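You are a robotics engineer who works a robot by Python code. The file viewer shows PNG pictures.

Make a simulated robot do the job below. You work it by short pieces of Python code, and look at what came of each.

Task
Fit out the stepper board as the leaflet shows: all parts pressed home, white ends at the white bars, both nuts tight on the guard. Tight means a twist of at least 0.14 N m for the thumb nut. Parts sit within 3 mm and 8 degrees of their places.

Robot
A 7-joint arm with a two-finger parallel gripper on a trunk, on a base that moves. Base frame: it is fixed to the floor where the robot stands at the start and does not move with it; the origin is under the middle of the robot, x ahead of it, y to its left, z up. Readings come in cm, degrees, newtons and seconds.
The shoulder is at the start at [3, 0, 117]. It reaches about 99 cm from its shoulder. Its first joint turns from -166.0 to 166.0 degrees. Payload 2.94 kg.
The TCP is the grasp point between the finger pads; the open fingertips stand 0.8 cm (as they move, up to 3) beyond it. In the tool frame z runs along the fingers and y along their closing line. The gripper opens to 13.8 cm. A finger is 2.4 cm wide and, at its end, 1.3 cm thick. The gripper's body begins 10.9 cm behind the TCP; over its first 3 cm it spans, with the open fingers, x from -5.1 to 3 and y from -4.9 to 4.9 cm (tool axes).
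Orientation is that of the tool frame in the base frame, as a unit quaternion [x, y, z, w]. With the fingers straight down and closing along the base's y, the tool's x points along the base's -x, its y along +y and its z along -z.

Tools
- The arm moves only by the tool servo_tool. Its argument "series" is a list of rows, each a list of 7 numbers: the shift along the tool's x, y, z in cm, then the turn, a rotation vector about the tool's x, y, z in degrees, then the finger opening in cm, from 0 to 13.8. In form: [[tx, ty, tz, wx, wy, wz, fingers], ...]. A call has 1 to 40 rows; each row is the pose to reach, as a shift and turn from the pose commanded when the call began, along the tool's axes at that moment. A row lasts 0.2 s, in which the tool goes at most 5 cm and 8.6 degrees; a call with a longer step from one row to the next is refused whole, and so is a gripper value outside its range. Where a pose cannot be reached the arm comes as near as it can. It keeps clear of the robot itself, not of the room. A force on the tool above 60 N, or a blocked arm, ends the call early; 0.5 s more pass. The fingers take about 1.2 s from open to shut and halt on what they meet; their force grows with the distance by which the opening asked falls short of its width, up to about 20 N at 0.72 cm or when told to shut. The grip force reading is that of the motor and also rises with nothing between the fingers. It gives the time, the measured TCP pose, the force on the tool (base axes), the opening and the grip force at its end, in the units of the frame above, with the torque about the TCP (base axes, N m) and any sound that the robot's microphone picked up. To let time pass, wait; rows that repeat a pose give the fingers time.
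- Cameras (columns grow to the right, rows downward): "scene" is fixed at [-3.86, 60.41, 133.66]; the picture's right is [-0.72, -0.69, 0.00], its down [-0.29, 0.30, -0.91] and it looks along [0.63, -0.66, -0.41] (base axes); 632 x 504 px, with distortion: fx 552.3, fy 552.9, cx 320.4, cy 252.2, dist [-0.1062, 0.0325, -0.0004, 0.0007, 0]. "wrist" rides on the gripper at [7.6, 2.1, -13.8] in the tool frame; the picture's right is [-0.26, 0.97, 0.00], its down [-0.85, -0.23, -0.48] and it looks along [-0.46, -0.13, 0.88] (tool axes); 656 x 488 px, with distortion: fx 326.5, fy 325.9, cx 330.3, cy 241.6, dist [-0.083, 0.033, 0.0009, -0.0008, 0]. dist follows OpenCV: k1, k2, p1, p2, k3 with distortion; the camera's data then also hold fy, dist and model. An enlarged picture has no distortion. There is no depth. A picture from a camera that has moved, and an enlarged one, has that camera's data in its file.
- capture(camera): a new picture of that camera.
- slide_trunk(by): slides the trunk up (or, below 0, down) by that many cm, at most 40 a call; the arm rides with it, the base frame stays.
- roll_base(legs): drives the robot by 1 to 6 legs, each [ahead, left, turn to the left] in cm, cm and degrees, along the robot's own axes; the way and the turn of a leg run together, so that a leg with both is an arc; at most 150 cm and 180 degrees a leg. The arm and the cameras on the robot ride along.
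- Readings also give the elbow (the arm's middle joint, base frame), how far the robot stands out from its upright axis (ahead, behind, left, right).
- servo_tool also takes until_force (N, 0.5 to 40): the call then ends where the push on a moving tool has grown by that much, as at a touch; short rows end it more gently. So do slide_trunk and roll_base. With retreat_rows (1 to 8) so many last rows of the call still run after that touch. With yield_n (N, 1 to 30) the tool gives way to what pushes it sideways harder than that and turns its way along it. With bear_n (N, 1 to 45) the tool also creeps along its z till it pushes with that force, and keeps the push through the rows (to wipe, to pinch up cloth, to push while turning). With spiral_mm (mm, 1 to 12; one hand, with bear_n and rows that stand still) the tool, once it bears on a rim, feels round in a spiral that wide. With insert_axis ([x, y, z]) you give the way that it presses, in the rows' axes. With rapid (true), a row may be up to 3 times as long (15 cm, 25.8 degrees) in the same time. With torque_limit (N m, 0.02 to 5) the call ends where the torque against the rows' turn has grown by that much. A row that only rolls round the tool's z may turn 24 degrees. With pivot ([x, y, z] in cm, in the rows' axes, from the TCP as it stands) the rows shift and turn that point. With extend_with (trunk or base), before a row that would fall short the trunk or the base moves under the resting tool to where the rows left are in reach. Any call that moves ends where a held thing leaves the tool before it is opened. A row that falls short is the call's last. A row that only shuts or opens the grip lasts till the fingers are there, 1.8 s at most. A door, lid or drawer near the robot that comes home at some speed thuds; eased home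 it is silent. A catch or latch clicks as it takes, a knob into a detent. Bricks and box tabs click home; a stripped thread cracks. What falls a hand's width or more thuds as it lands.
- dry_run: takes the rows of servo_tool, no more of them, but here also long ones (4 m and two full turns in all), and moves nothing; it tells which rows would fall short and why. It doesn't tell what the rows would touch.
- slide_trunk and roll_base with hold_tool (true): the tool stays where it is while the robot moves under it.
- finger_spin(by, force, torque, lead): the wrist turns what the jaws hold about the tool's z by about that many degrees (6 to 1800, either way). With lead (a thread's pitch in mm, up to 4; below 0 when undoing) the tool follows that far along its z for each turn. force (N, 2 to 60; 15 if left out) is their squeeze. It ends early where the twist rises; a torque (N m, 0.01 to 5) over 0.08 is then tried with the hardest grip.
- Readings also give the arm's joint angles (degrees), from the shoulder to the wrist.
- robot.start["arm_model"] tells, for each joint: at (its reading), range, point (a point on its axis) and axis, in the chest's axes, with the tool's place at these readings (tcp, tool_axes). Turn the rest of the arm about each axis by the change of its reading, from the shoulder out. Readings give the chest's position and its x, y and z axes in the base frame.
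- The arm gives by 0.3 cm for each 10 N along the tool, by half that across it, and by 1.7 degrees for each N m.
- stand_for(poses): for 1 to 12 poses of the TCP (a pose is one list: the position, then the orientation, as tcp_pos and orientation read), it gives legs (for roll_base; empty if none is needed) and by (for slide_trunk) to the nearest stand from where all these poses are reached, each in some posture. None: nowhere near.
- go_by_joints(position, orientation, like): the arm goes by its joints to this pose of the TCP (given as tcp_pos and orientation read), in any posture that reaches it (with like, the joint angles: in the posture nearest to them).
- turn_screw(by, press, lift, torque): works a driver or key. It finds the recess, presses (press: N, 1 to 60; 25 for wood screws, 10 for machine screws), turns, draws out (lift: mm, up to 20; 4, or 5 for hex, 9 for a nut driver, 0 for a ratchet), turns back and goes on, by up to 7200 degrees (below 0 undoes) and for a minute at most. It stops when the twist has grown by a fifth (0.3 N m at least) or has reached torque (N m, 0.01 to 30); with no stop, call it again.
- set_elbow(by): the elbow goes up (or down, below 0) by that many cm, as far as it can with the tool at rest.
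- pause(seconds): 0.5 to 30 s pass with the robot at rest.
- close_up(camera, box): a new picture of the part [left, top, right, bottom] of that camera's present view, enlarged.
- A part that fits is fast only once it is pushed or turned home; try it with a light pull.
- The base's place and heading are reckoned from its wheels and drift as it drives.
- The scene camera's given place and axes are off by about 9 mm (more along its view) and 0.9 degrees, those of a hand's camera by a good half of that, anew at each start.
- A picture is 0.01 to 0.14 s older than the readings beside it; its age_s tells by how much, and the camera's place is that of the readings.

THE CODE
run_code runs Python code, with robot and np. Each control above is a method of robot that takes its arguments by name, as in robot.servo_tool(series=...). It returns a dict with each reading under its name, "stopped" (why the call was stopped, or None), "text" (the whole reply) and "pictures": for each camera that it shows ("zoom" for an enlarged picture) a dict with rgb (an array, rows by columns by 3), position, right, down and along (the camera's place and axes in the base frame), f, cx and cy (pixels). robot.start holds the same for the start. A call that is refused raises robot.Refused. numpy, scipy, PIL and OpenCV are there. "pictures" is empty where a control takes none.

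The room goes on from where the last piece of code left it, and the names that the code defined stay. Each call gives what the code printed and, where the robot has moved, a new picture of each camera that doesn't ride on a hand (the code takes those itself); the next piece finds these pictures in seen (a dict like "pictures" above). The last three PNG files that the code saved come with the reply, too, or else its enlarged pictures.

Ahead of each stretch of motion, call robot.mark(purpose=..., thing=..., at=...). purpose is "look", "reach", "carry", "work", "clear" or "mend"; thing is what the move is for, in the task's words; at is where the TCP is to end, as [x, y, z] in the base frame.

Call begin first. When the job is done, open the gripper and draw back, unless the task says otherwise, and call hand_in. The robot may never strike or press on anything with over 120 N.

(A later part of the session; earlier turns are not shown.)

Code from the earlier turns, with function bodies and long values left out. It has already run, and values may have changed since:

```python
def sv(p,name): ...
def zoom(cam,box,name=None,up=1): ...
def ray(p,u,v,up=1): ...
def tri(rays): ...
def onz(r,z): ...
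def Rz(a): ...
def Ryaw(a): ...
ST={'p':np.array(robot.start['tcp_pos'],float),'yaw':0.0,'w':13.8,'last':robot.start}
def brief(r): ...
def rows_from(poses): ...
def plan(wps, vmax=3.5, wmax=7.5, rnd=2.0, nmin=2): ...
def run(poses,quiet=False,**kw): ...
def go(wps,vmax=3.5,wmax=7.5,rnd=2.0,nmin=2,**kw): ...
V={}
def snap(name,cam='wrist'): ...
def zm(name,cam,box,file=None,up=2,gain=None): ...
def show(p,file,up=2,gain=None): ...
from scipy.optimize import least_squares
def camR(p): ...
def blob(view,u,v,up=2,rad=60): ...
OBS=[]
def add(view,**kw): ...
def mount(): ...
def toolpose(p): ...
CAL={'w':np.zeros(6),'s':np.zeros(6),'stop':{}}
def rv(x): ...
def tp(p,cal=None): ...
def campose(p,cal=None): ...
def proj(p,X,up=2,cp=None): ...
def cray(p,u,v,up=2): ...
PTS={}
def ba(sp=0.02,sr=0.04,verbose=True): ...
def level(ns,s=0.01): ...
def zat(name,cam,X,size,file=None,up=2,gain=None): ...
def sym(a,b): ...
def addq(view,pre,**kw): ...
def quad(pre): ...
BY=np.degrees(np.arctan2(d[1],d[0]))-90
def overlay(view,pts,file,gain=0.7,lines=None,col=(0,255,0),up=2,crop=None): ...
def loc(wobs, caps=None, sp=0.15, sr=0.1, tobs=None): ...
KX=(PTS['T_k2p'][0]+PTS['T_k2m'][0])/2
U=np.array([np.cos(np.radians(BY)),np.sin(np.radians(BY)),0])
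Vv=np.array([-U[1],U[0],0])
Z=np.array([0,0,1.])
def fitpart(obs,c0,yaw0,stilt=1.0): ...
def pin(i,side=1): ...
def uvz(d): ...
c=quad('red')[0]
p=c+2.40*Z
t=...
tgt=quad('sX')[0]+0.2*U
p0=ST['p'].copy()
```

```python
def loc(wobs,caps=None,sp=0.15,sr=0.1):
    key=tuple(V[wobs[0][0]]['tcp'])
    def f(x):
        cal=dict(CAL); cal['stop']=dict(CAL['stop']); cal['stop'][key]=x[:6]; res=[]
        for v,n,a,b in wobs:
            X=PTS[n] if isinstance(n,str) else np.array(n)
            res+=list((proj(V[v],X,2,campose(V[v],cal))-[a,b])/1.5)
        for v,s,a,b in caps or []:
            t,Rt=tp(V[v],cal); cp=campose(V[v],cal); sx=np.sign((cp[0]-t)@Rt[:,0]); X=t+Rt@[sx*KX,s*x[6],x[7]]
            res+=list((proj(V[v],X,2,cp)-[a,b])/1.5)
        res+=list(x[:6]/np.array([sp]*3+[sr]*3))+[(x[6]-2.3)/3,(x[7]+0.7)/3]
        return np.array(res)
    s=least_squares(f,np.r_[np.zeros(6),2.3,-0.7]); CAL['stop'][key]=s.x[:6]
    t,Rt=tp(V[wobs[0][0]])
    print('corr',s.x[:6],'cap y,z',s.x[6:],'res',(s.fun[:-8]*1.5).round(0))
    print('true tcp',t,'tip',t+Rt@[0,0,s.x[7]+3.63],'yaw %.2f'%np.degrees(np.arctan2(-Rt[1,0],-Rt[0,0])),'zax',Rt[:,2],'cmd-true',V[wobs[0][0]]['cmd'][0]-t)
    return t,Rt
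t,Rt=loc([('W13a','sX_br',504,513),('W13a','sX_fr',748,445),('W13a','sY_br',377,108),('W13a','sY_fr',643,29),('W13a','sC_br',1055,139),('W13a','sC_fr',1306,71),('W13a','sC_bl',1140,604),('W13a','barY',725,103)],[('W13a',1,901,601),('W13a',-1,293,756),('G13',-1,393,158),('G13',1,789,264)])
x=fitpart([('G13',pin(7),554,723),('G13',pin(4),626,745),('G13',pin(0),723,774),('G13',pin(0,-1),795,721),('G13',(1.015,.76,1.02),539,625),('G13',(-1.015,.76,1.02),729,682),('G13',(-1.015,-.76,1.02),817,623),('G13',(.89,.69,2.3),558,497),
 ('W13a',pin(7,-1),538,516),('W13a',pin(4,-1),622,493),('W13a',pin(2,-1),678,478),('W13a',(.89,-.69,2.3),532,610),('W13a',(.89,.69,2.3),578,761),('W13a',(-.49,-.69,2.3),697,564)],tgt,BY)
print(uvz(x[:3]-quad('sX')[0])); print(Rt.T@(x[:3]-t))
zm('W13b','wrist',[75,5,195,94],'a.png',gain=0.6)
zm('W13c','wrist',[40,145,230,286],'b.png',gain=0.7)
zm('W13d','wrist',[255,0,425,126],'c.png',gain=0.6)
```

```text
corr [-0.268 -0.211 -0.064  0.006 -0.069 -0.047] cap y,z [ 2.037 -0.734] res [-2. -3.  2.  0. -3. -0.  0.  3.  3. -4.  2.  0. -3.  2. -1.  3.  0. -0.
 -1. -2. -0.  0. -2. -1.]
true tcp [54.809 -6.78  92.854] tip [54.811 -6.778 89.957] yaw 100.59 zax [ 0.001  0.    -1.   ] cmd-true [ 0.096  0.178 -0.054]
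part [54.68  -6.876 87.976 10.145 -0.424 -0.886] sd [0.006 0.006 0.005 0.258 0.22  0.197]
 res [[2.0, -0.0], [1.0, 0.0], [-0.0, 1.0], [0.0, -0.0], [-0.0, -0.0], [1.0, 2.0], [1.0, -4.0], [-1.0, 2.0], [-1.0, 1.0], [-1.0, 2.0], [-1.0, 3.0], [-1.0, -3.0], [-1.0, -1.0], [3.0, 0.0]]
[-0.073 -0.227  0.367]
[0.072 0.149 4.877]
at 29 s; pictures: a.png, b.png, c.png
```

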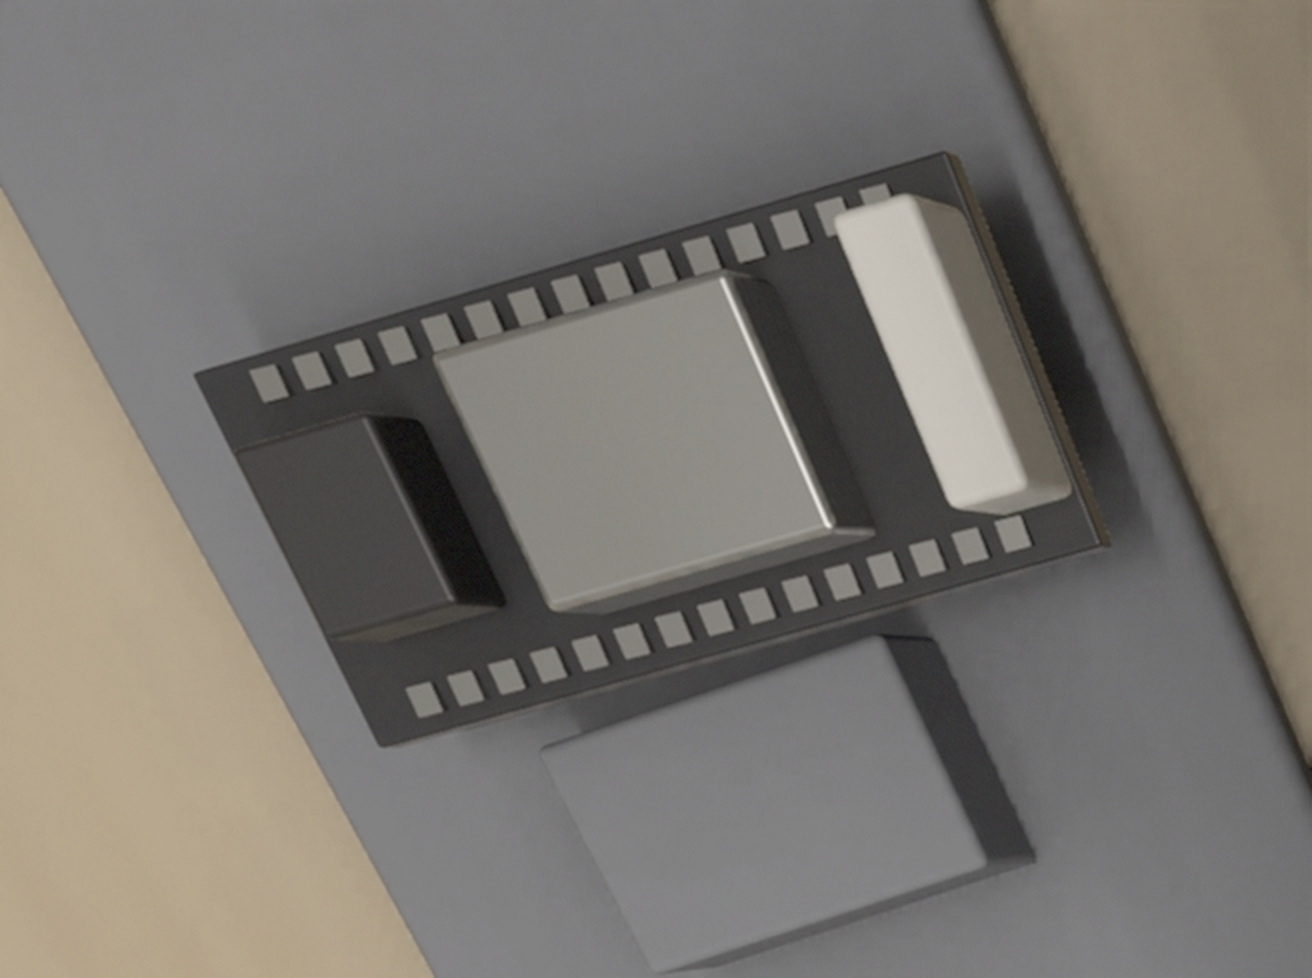

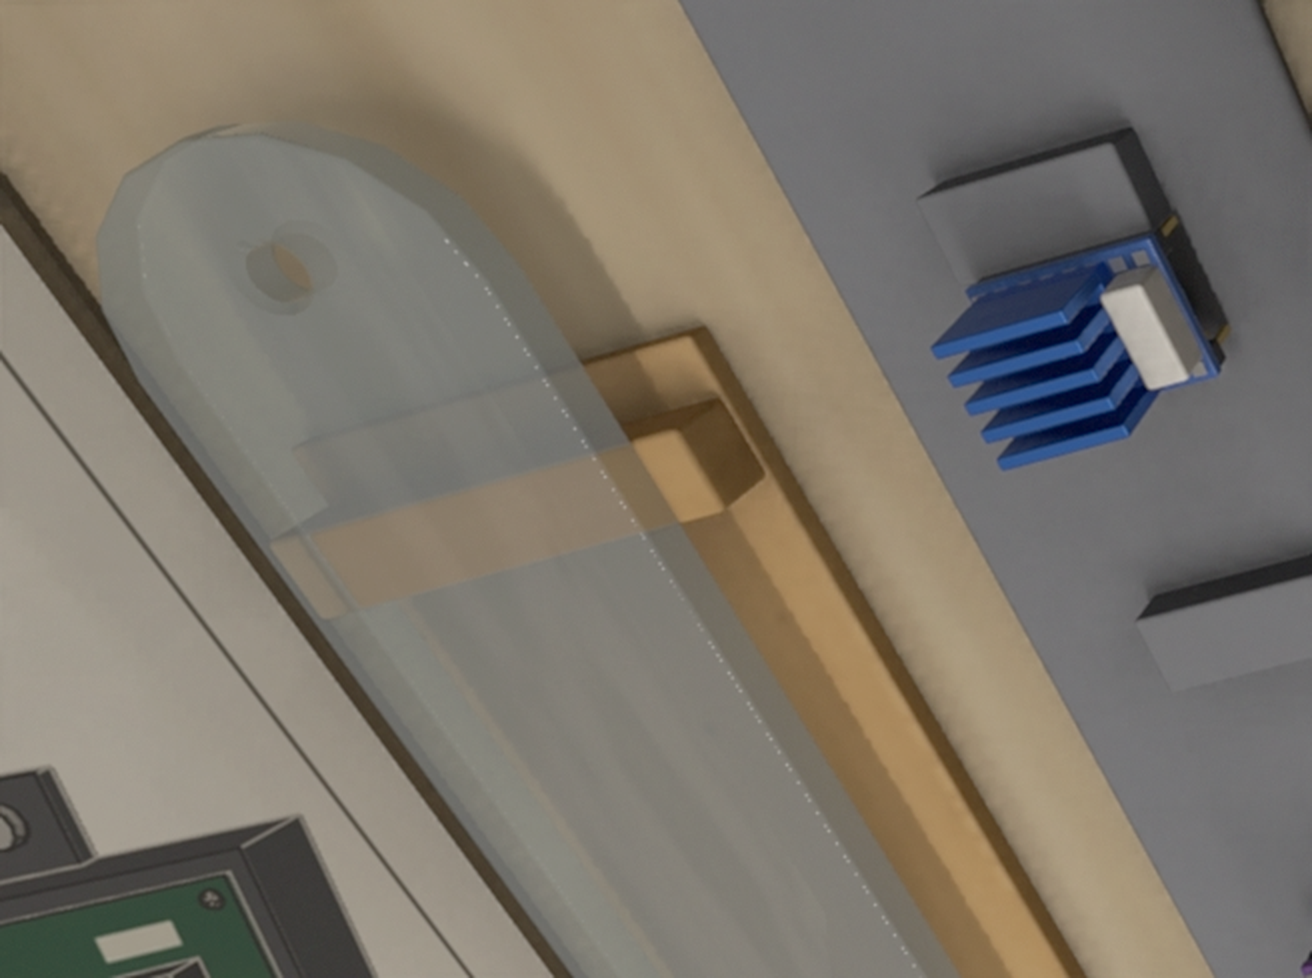

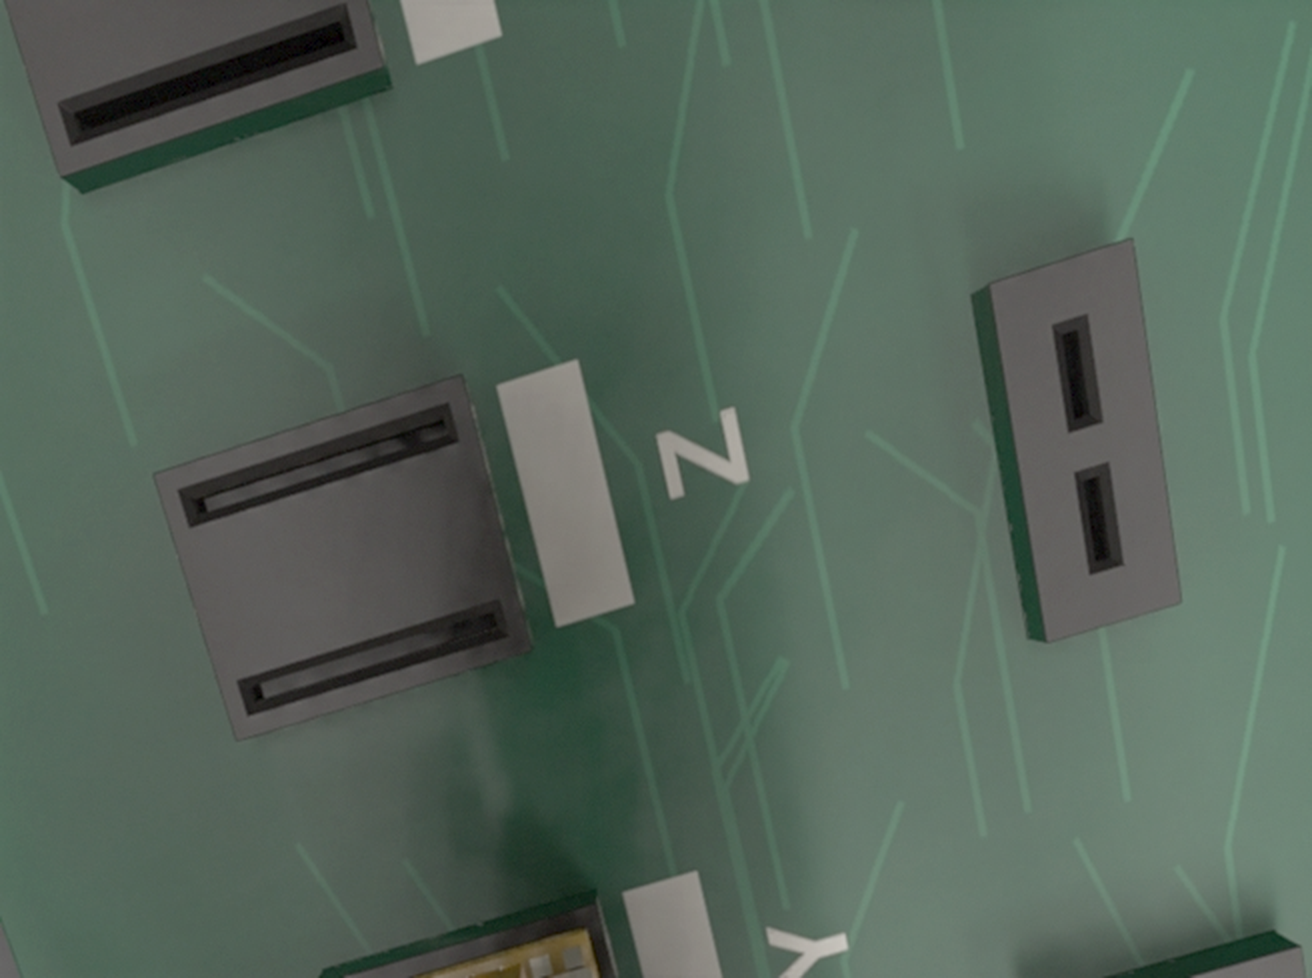

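```python
addq('W13a','sX',br=(504,513),fr=(748,445)); addq('W13a','sY',br=(377,108),fr=(643,29)); addq('W13a','sC',br=(1055,139),fr=(1306,71),bl=(1140,604)); add('W13a',barY=(725,103))
addq('W13d','sZ',br=(153,474),fr=(462,375),fl=(527,653),bl=(236,742)); addq('W13d','sA',bl=(61,178),fl=(384,68)); addq('W13d','sF',br=(990,284),fr=(1133,239),fl=(1182,602),bl=(1047,642)); add('W13d',barZ=(565,493))
addq('W13c','blu',br=(931,348),fr=(1061,310),fl=(1128,437),bl=(1005,471))
OBS[:]=[o for o in OBS if not(o[0] in('W1a','W1b') and o[1] in ('sX_fl','sY_fl','sZ_fl','sC_br','sX_br'))]
robot.mark(purpose='work',thing='red driver',at=[tgt[0],tgt[1],91.9])
p=ST['p']+0.05*U+0.22*Vv
poses=[(ST['p']+(p-ST['p'])*0.6-0.04*Z,101.0,0)]+[(p-d*Z,101.1,0) for d in [0.1,0.2,0.32,0.44,0.54,0.54,0.54]]
r=run(poses)
snap('WF14'); print(uvz(toolpose(V['WF14'])[0]-toolpose(V['WF13'])[0]))
zat('G14','scene',tgt+[0,0,1.0],50,'a.png',gain=0.6)
```

```text
W13a barY 1.3 -1.6 3431
W13d barZ 0.8 -1.2 5193
t 31.2 tcp [55.02, -6.44, 92.5] yaw 101.03 zax [ 0.001  0.002 -1.   ] F [0.2, -0.5, 0.4] T [0.02, 0.01, 0.0] w 1.4 ff 20.0 stop None
   cmd [54.913 -6.376 92.26 ] 101.1 j [41.9, 51.9, 50.7, 96.5, -47.6, 55.5, -74.3] chest [-0.02, 0.03, 116.96] {'mean force': [-0.07, -0.33, -0.69], "joints allow a turn about the tool's z of": [320.0, -110.0]}
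[ 0.014  0.253 -0.45 ]
at 31 s; pictures: scene, a.png
```

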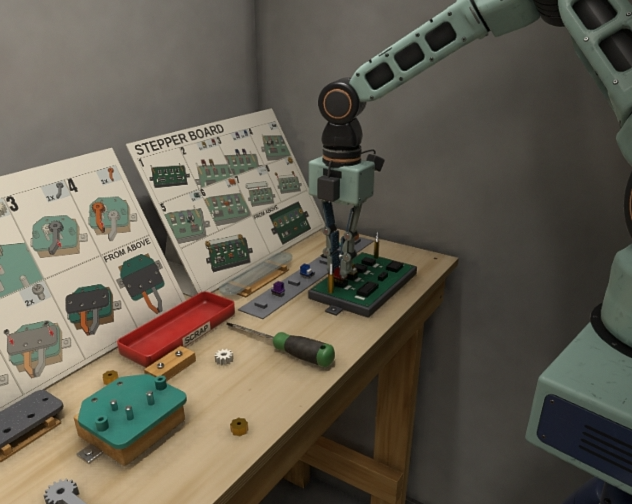

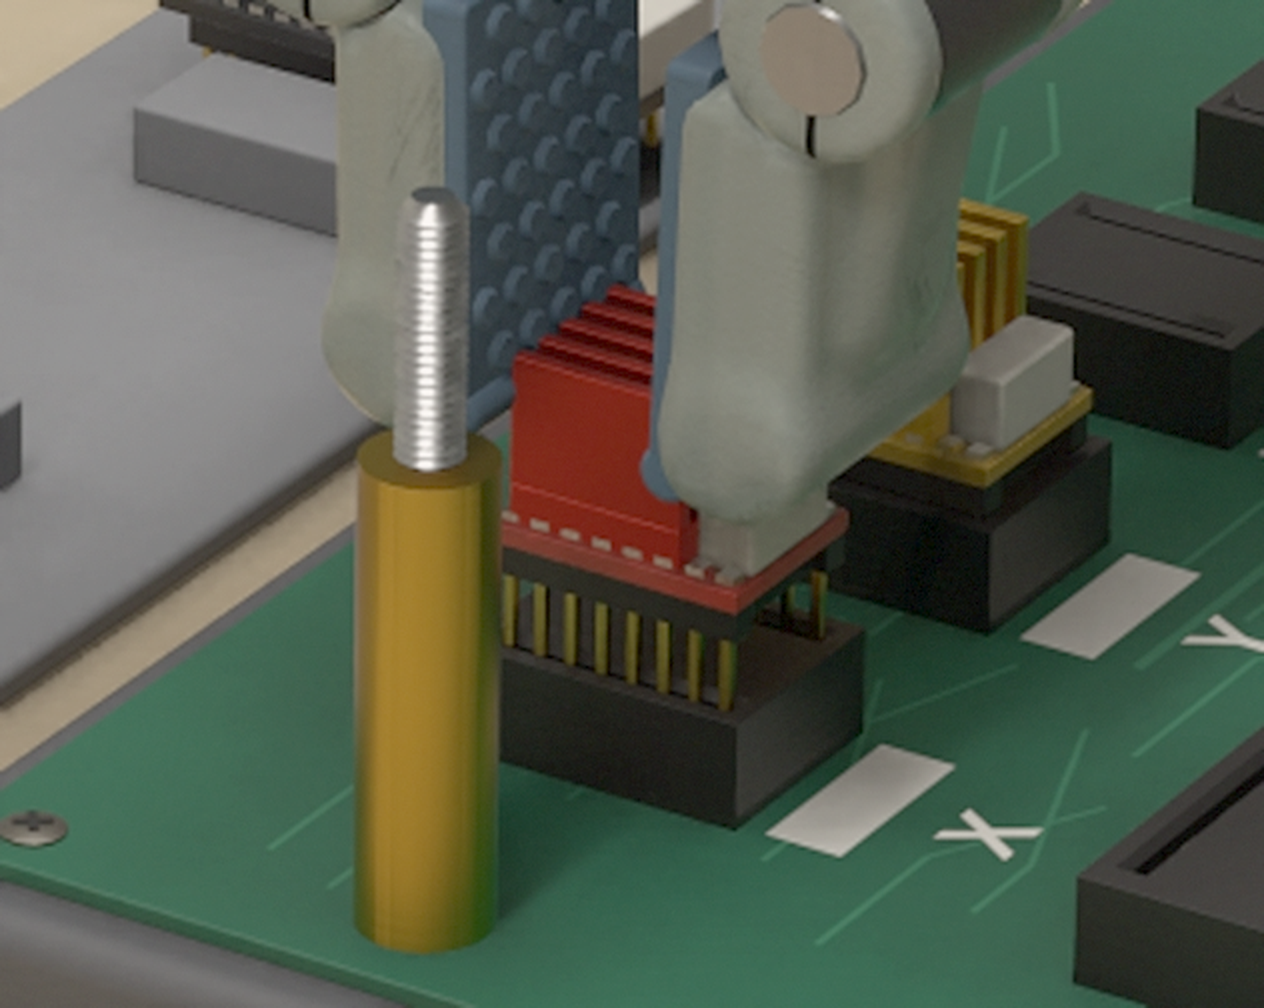

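```python
def press(depth,F=24,step=0.16):
    p=ST['p'].copy(); y=ST['yaw']
    n=int(np.ceil(depth/step))
    poses=[(p-d*Z,y,0) for d in np.linspace(0,depth,n+1)[1:]]+[(p-depth*Z,y,0)]
    r=run(poses,until_force=F); return r
r=press(1.2)
snap('WF15'); print(uvz(toolpose(V['WF15'])[0]-toolpose(V['WF13'])[0]))
zat('G15','scene',tgt+[0,0,1.0],50,'a.png',up=1,gain=0.6)
```

```text
t 33.2 tcp [55.15, -6.6, 91.99] yaw 101.03 zax [ 0.003  0.    -1.   ] F [-0.8, -1.0, 13.4] T [0.0, 0.15, -0.03] w 1.4 ff 19.5 stop None
   cmd [54.913 -6.376 91.06 ] 101.1 j [41.4, 52.5, 50.1, 96.2, -48.1, 55.0, -74.1] chest [0.03, 0.06, 117.02] {"joints allow a turn about the tool's z of": [320.0, -110.0], 'heard': 'snap'}
[-0.037  0.222 -0.984]
at 33 s; pictures: scene, a.png
```

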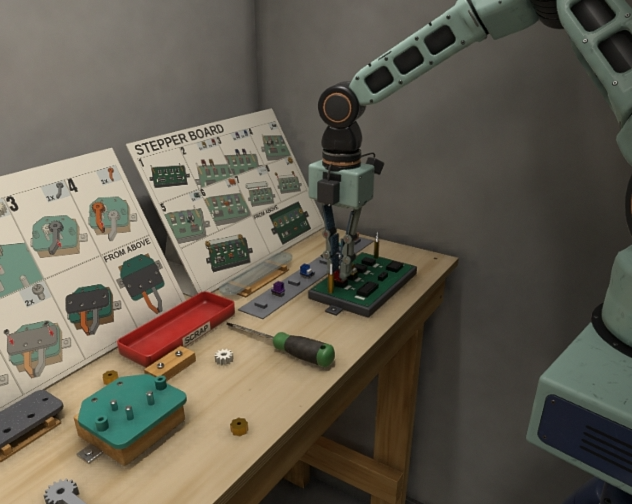

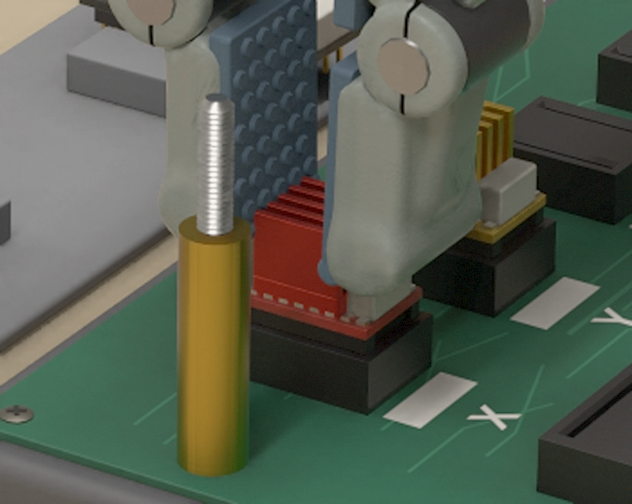

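```python
def pull(w=0):
    p=ST['p'].copy(); y=ST['yaw']; F=ST['last']['wrist_force'][2]
    d=(F+3.0)*0.045
    r=run([(p+d*0.6*Z,y,w)]+[(p+d*Z,y,w)]*3)
    return r
r=pull()
ba(sp=0.1,sr=0.08,verbose=False)
for n in ['sX','sY','sZ','sA','sC','sF','sR','pur','blu']: print(n,*quad(n))
print(PTS['postX'],PTS['postA'])
for n in ['WF0','WF1','WF2','WF5','WF13']: print(V[n]['cmd'],V[n]['tcp'],toolpose(V[n])[0],tp(V[n])[0],tp(V[n])[1][:,2])
```

```text
t 34.1 tcp [55.16, -6.6, 91.99] yaw 101.03 zax [ 0.003  0.003 -1.   ] F [0.1, -0.7, -2.8] T [0.02, -0.03, -0.05] w 1.4 ff 19.8 stop None
   cmd [54.913 -6.376 91.798] 101.1 j [41.6, 52.3, 50.1, 96.4, -47.9, 54.9, -74.2] chest [0.08, -0.03, 117.05] {'mean force': [0.56, -0.48, -2.29], "joints allow a turn about the tool's z of": [320.0, -110.0]}
w [-0.924 -0.509 -0.133 -0.034  0.304  0.008] sd [0.047 0.02  0.065 0.065 0.081 0.109]
s [ 0.14  -0.604 -0.711  0.085  0.201 -0.051] sd [0.217 0.225 0.139 0.05  0.116 0.069]
  resid G5 sC_br [-3.1 -0.7]
  resid S1 sC_bl [0.3 3.1]
  resid S1 sC_fl [-1.7  3.5]
  resid S1 sR_fl [2.  4.7]
  resid S3 yw_fl [ 4.6 -1. ]
  resid S4 sC_br [-4.  -0.2]
  resid W13a sX_br [ 0.  -3.2]
  resid W13a sC_br [ 2.7 -2.8]
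  resid W1b sA_fl [2.7 0.8]
  resid W2d blu_fl [-1.7 -2.3]
  resid W5b sC_fl [-0.6  2.8]
  resid W5b sC_bl [-3.   0.6]
rms px 0.9355596465167608
sX [54.744 -6.596 87.605] 10.74 2.287 1.774
sY [ 55.427 -10.125  87.605] 10.9 2.28 1.775
sZ [ 56.109 -13.647  87.609] 10.67 2.274 1.787
sA [ 56.78  -17.168  87.607] 10.78 2.286 1.795
sC [49.668 -8.195 87.607] 10.85 2.078 4.269
sF [ 50.781 -13.963  87.608] 10.88 0.982 2.284
sR [ 51.758 -18.967  87.618] 11.08 2.268 3.075
pur [62.208  1.552 87.471] 10.75 1.376 1.354
blu [64.05  -6.919 87.407] 10.96 1.373 1.384
[54.15  -3.462 92.342] [ 57.404 -20.34   92.26 ]
(array([ 34.43, -31.03, 116.27]), 0.0) [ 34.43 -31.03 116.27] [ 34.447 -31.031 116.305] [ 34.443 -30.973 116.348] [-0.     0.002 -1.   ]
(array([ 49. , -10.5, 106. ]), -42.0) [ 49.09 -10.59 106.06] [ 49.078 -10.578 106.025] [ 49.102 -10.509 106.104] [-0.    -0.001 -1.   ]
(array([61.69,  6.94, 94.  ]), -79.4) [61.82  6.7  93.99] [61.634  6.64  94.101] [61.685  6.66  93.949] [-0.004 -0.    -1.   ]
(array([ 55.591, -10.119,  92.75 ]), -79.1) [ 55.69 -10.18  92.67] [ 55.343 -10.19   92.705] [ 55.432 -10.204  92.766] [-0.002 -0.    -1.   ]
(array([54.905, -6.601, 92.8  ]), 100.8) [55.15 -6.77 92.88] [55.076 -6.569 92.918] [54.841 -6.72  92.873] [ 0.001  0.001 -1.   ]
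at 34 s; pictures: scene
```

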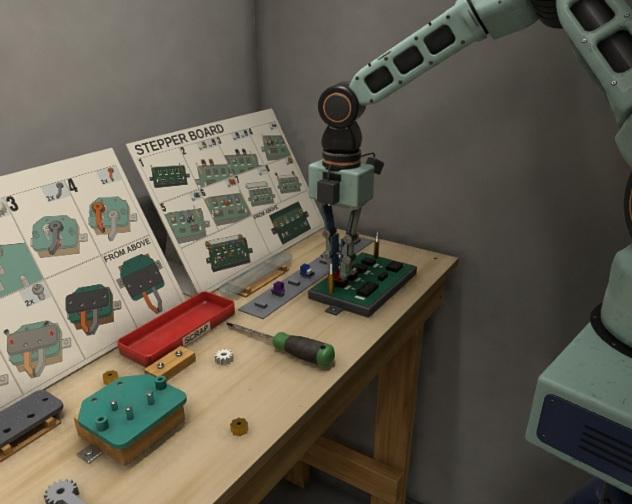

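```python
p=ST['p'].copy()
robot.mark(purpose='clear',thing='red driver',at=[p[0],p[1],94])
r=run([(p+0.05*Z,101.1,2.3)],quiet=True)
c=quad('blu')[0]
robot.mark(purpose='reach',thing='blue driver',at=[c[0],c[1],89.8])
q=c+[0.03,0.15,0]
r=go([((p[0],p[1],94.3),101.1,2.3),((q[0],q[1],94.3),100.9,2.3),((q[0],q[1],90.7),100.9,2.3)],vmax=2.5,rnd=1.6)
snap('WF16'); print(toolpose(V['WF16'])[0])
zat('G16','scene',c+[0,0,1.2],70,'a.png',gain=0.7)
zat('W16a','wrist',c+[0,0,0.5],160,'b.png',gain=0.7)
show(V['WF16'],'c.png',1)
```

```text
t 36.9 tcp [64.04, -6.87, 91.01] yaw 101.03 zax [ 0.001  0.002 -1.   ] F [0.4, -0.2, 0.1] T [0.01, -0.04, -0.02] w 2.34 ff 0.1 stop None
   cmd [64.08  -6.769 90.7  ] 100.9 j [32.0, 63.3, 48.3, 72.0, -47.6, 64.6, -81.4] chest [-0.15, 0.03, 116.91] {"joints allow a turn about the tool's z of": [310.0, -100.0]}
[64.13  -6.609 91.034]
at 37 s; pictures: scene, a.png, b.png, c.png
```

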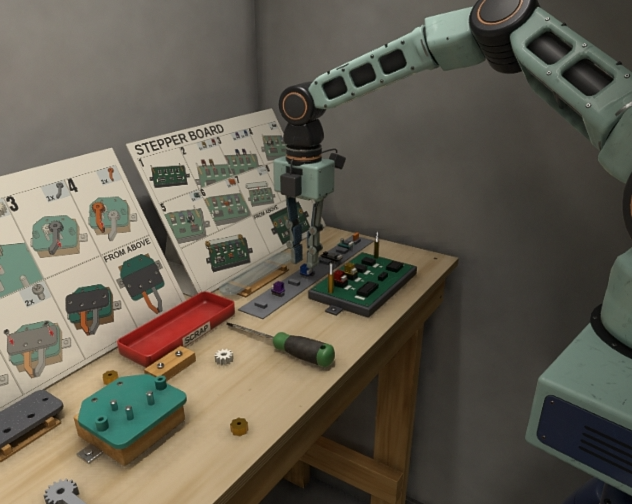

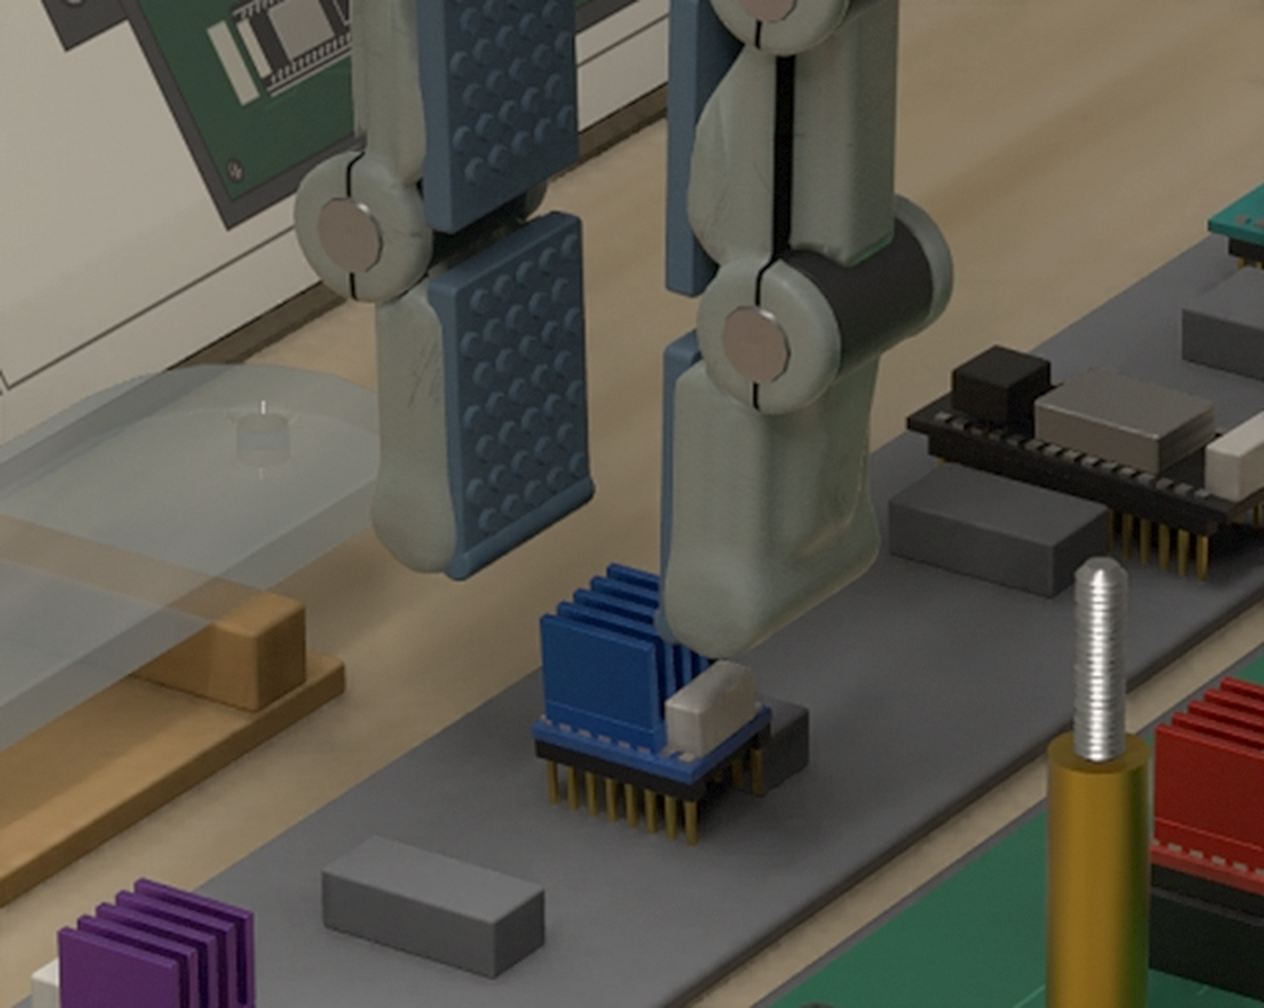

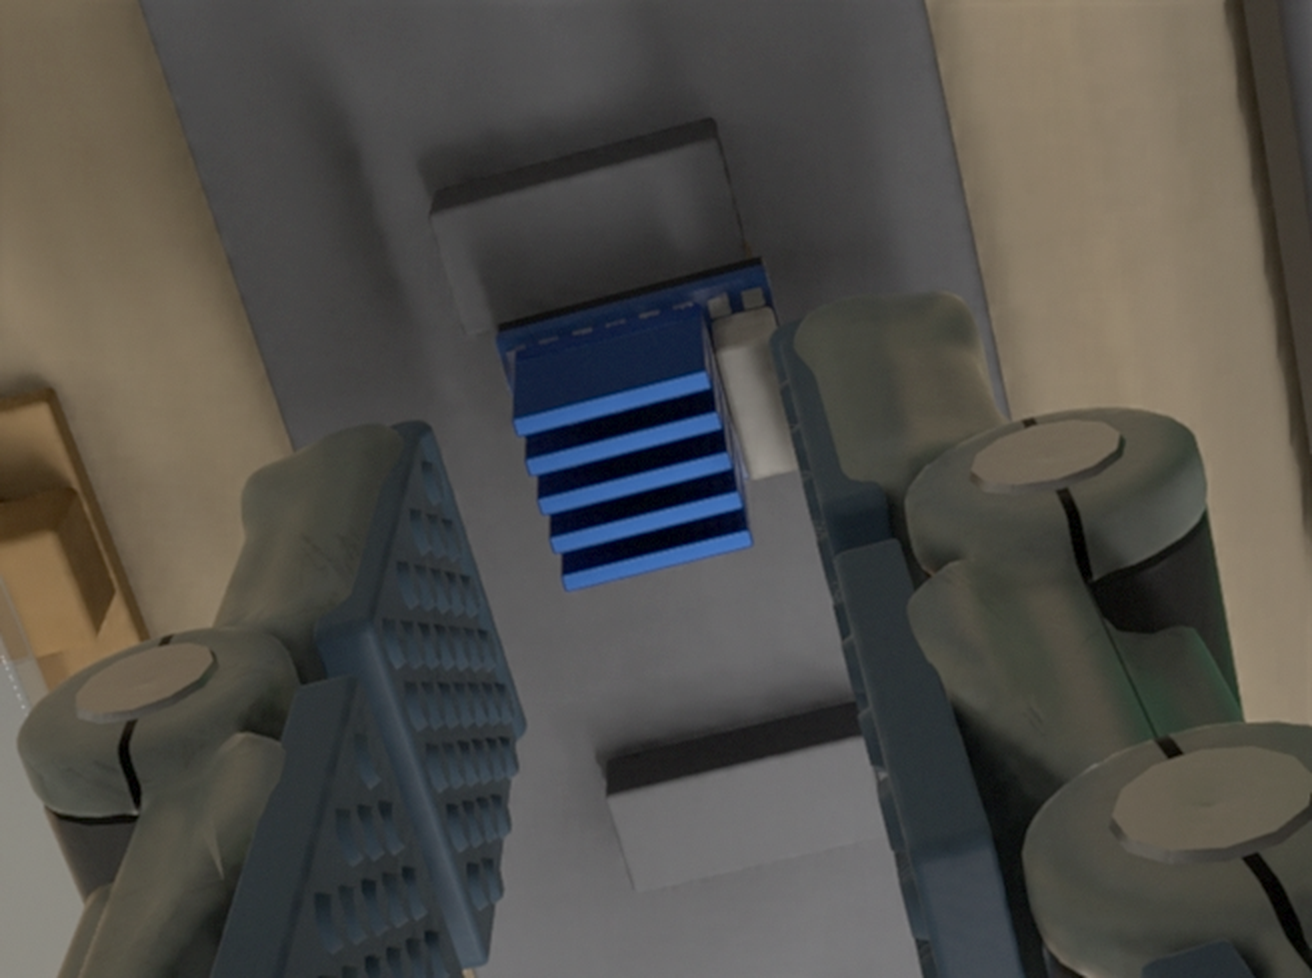

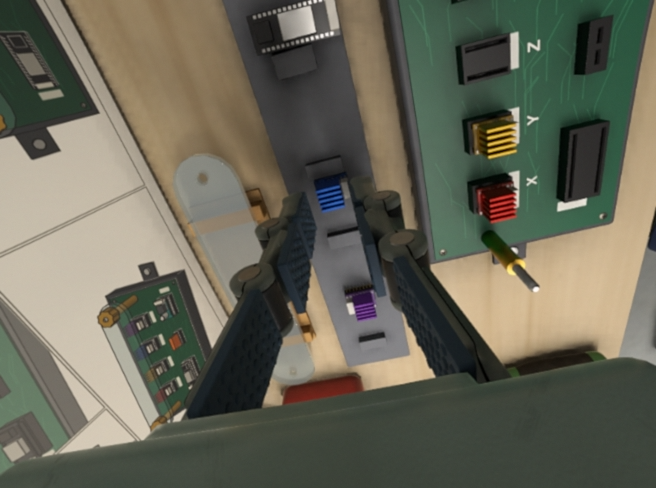

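```python
zm('W16b','wrist',[150,130,290,234]); zm('W16c','wrist',[235,0,355,89]); zm('W16d','wrist',[260,280,420,399]); zm('W16e','wrist',[430,20,650,184])
t,Rt=loc([('W16a','blu_br',513,420),('W16a','blu_fr',707,370),('W16a','blu_fl',752,545),('W16a','blu_bl',566,592)],[('W16a',1,1046,452),('W16a',-1,146,679),('G16',-1,349,236),('G16',1,755,345)])
print(uvz(c-t))
assert np.linalg.norm((c-t)[:2])<0.35
ST['p']=t.copy()
p=c+2.33*Z
r=run(plan([(c+3.15*Z,100.9,2.3),(p,100.9,2.3)],vmax=0.6,rnd=0.2,nmin=3)+[(p-0.04*Z,100.9,0.0)]*3)
snap('WF17'); print(toolpose(V['WF17'])[0]-toolpose(V['WF16'])[0]+t)
zat('G17','scene',c+[0,0,0.5],60,'a.png',up=1,gain=0.7)
zat('W17a','wrist',c,160,'b.png',up=1,gain=0.7)
```

```text
corr [-0.171 -0.139  0.012  0.06  -0.067  0.034] cap y,z [ 2.537 -0.605] res [ 0. -1. -2.  1. -1.  1.  1.  1.  2. -0.  3. -1. -2. -0. -1. -0.]
true tcp [63.959 -6.749 91.047] tip [63.97  -6.75  88.022] yaw 101.19 zax [ 0.003 -0.001 -1.   ] cmd-true [ 0.12  -0.02  -0.347]
[ 0.057 -0.184 -3.64 ]
t 38.8 tcp [64.07, -7.06, 89.93] yaw 101.03 zax [-0.003 -0.    -1.   ] F [-2.5, 0.4, 4.8] T [-0.05, 0.12, -0.05] w 1.39 ff 20.3 stop None
   cmd [64.05  -6.919 89.697] 100.9 j [31.6, 64.6, 47.6, 71.2, -47.9, 64.1, -81.7] chest [0.02, -0.0, 116.94] {'mean force': [-3.28, 0.79, 5.39], "joints allow a turn about the tool's z of": [310.0, -100.0]}
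[64.1   -6.815 89.959]
at 39 s; pictures: scene, a.png, b.png
```

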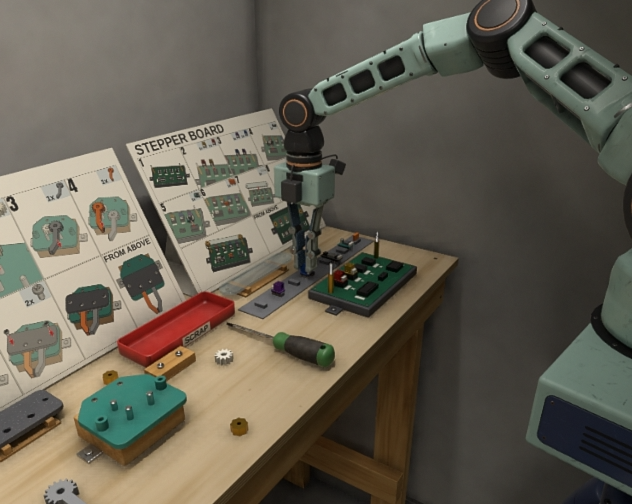

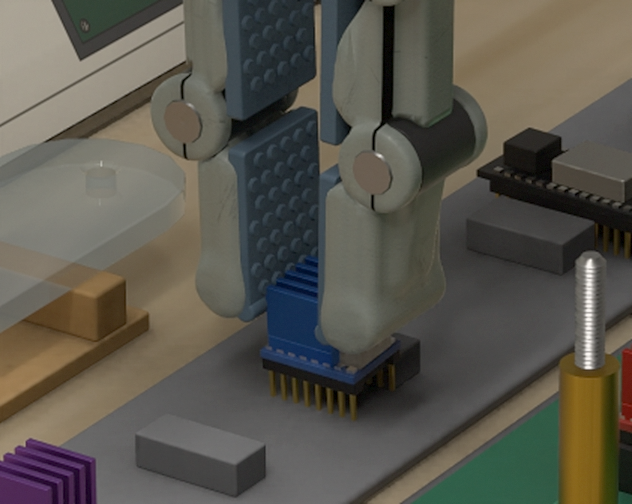

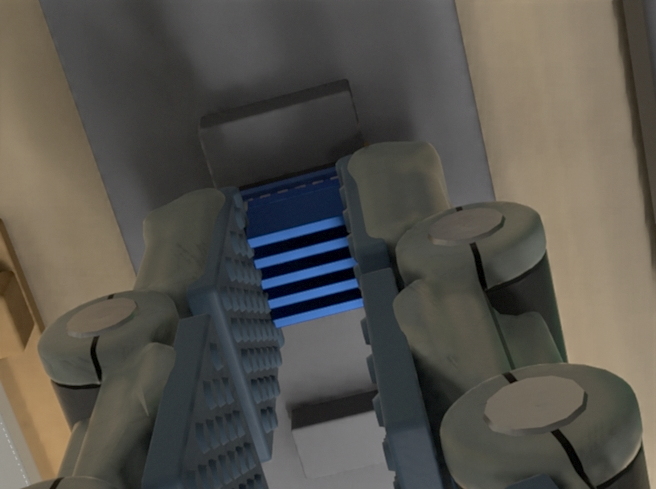

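```python
tgt=quad('sZ')[0]+0.2*U
robot.mark(purpose='carry',thing='blue driver',at=[tgt[0],tgt[1],91.8])
p0=ST['p'].copy(); q=tgt+[0.05,-0.08,0]
r=go([((p0[0],p0[1],94.8),100.9,0),((q[0],q[1],94.8),100.9,0),((q[0],q[1],92.7),100.9,0)],vmax=2.5,rnd=2.0)
snap('WF18'); print(toolpose(V['WF18'])[0])
zat('G18','scene',tgt+[0,0,2.6],60,'a.png',gain=0.6)
zat('W18a','wrist',tgt+[0,-1.0,0],190,'b.png',gain=0.6)
show(V['WF18'],'c.png',1)
```

```text
t 41.0 tcp [56.56, -13.75, 92.47] yaw 101.12 zax [ 0.002 -0.001 -1.   ] F [-0.2, 0.3, -0.8] T [0.0, 0.02, 0.0] w 1.39 ff 19.5 stop None
   cmd [ 56.355 -13.689  92.7  ] 100.9 j [46.5, 54.7, 49.9, 89.3, -46.9, 58.7, -84.2] chest [-0.02, 0.03, 116.93] {"joints allow a turn about the tool's z of": [330.0, -100.0]}
[ 56.558 -13.653  92.652]
at 41 s; pictures: scene, a.png, b.png, c.png
```

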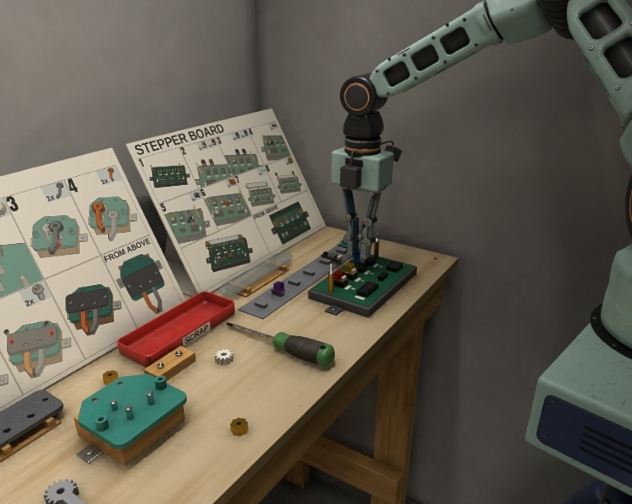

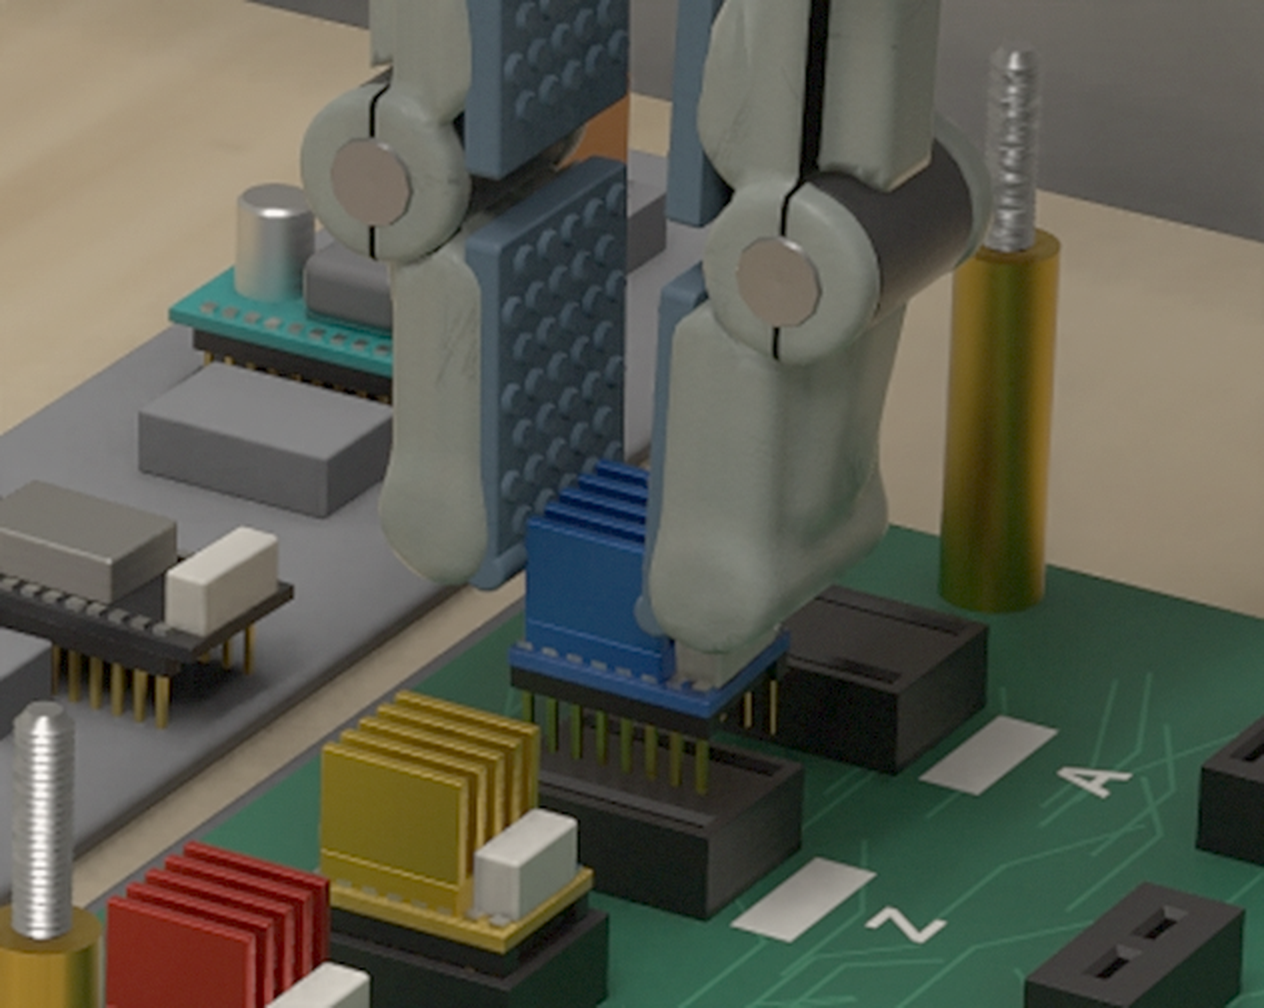

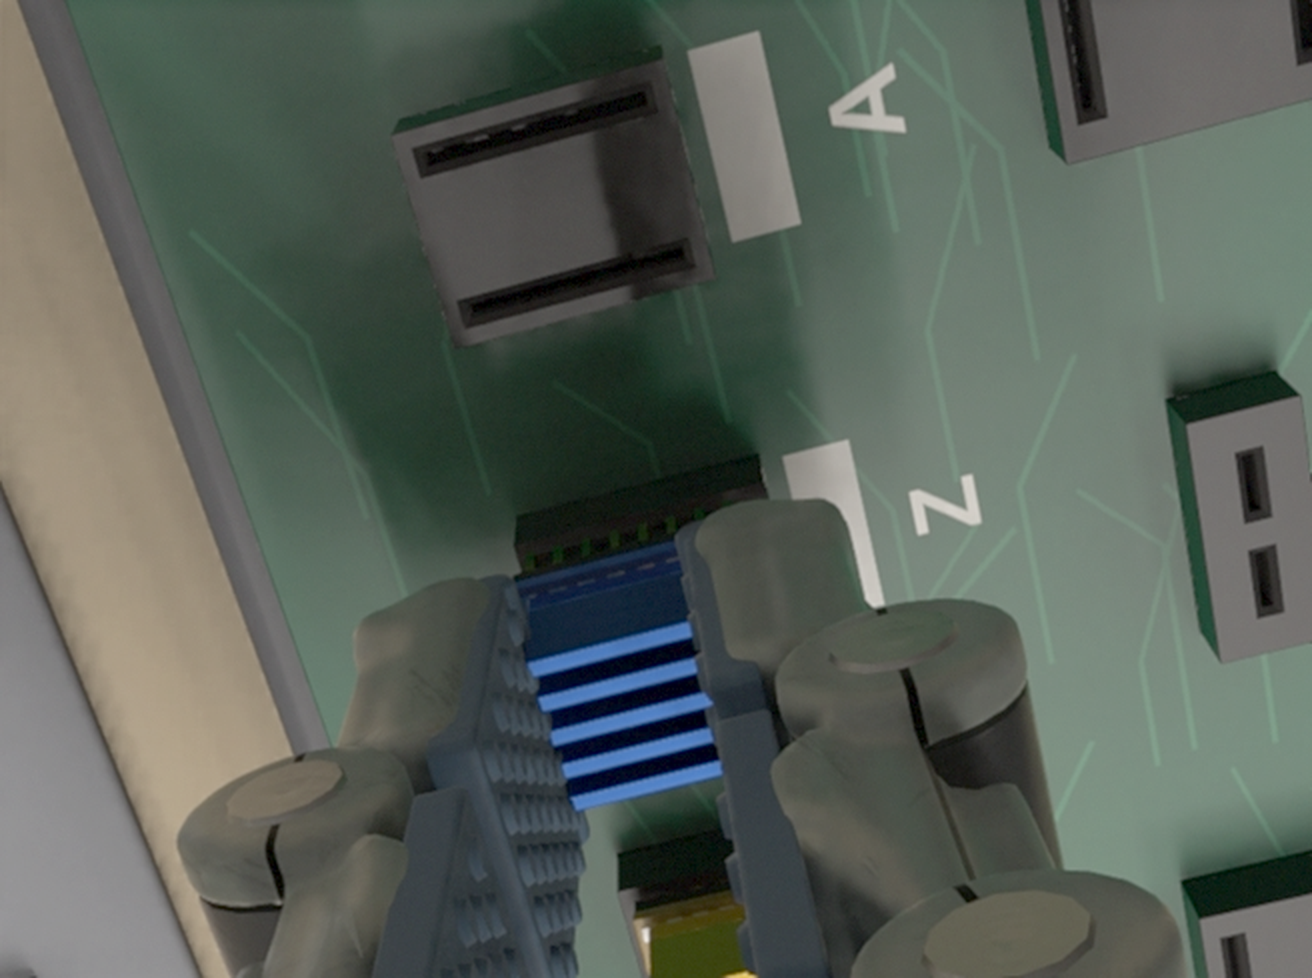

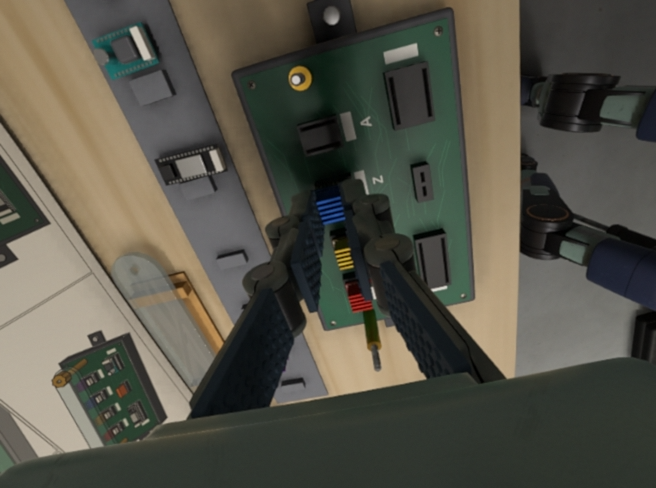

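```python
zm('W18b','wrist',[225,0,455,171],'a.png',gain=0.6); zm('W18c','wrist',[70,10,200,107],'b.png',gain=0.6)
t,Rt=loc([('W18a','sA_br',391,135),('W18a','sA_fr',663,58),('W18a','sA_fl',715,277),('W18a','sA_bl',456,348),('W18a','sZ_br',514,550),('W18a','sZ_fr',762,482),('W18a','sR_bl',1068,164),('W18a','sF_br',1186,423),('W18a','sF_bl',1224,663),('W18a','barA',745,137)],[('W18a',1,893,638),('W18a',-1,285,790),('G18',-1,370,183),('G18',1,777,282)])
x=fitpart([('G18',pin(6),551,750),('G18',pin(4),601,764),('G18',pin(0),701,793),('G18',pin(0,-1),771,735),('G18',(1.015,.76,1.02),510,649),('G18',(-1.015,.76,1.02),709,702),('G18',(-1.015,-.76,1.02),790,636),('G18',(.89,.69,2.3),527,519),
 ('W18a',pin(7,-1),530,555),('W18a',pin(4,-1),615,533),('W18a',pin(2,-1),672,518),('W18a',(.89,-.69,2.3),528,663),('W18a',(.89,.69,2.3),576,812),('W18a',(-.49,-.69,2.3),691,620)],tgt,BY)
d=uvz(x[:3]-quad('sZ')[0]); print(d); print(Rt.T@(x[:3]-t))
```

```text
corr [-0.191 -0.043 -0.088  0.043 -0.055 -0.09 ] cap y,z [ 2.037 -0.712] res [-2. -2.  0.  3.  2.  3.  0.  1. -1. -5.  2. -0. -1. -2.  1.  2. -3. -0.
 -1.  0.  1.  0.  2.  1. -1.  0. -1.  0.]
true tcp [ 56.367 -13.696  92.564] tip [ 56.371 -13.695  89.646] yaw 101.21 zax [ 0.002  0.    -1.   ] cmd-true [-0.011  0.006  0.136]
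part [ 56.233 -13.835  87.811  11.448  -3.228  -1.182] sd [0.006 0.007 0.005 0.258 0.222 0.199]
 res [[1.0, 2.0], [1.0, 1.0], [0.0, -0.0], [-3.0, -1.0], [-1.0, -1.0], [-1.0, -0.0], [-1.0, -4.0], [-1.0, 3.0], [1.0, 2.0], [-0.0, 1.0], [-1.0, 1.0], [-1.0, -1.0], [-1.0, -3.0], [5.0, -3.0]]
[ 0.087 -0.208  0.202]
[0.111 0.165 4.752]
at 41 s; pictures: a.png, b.png
```

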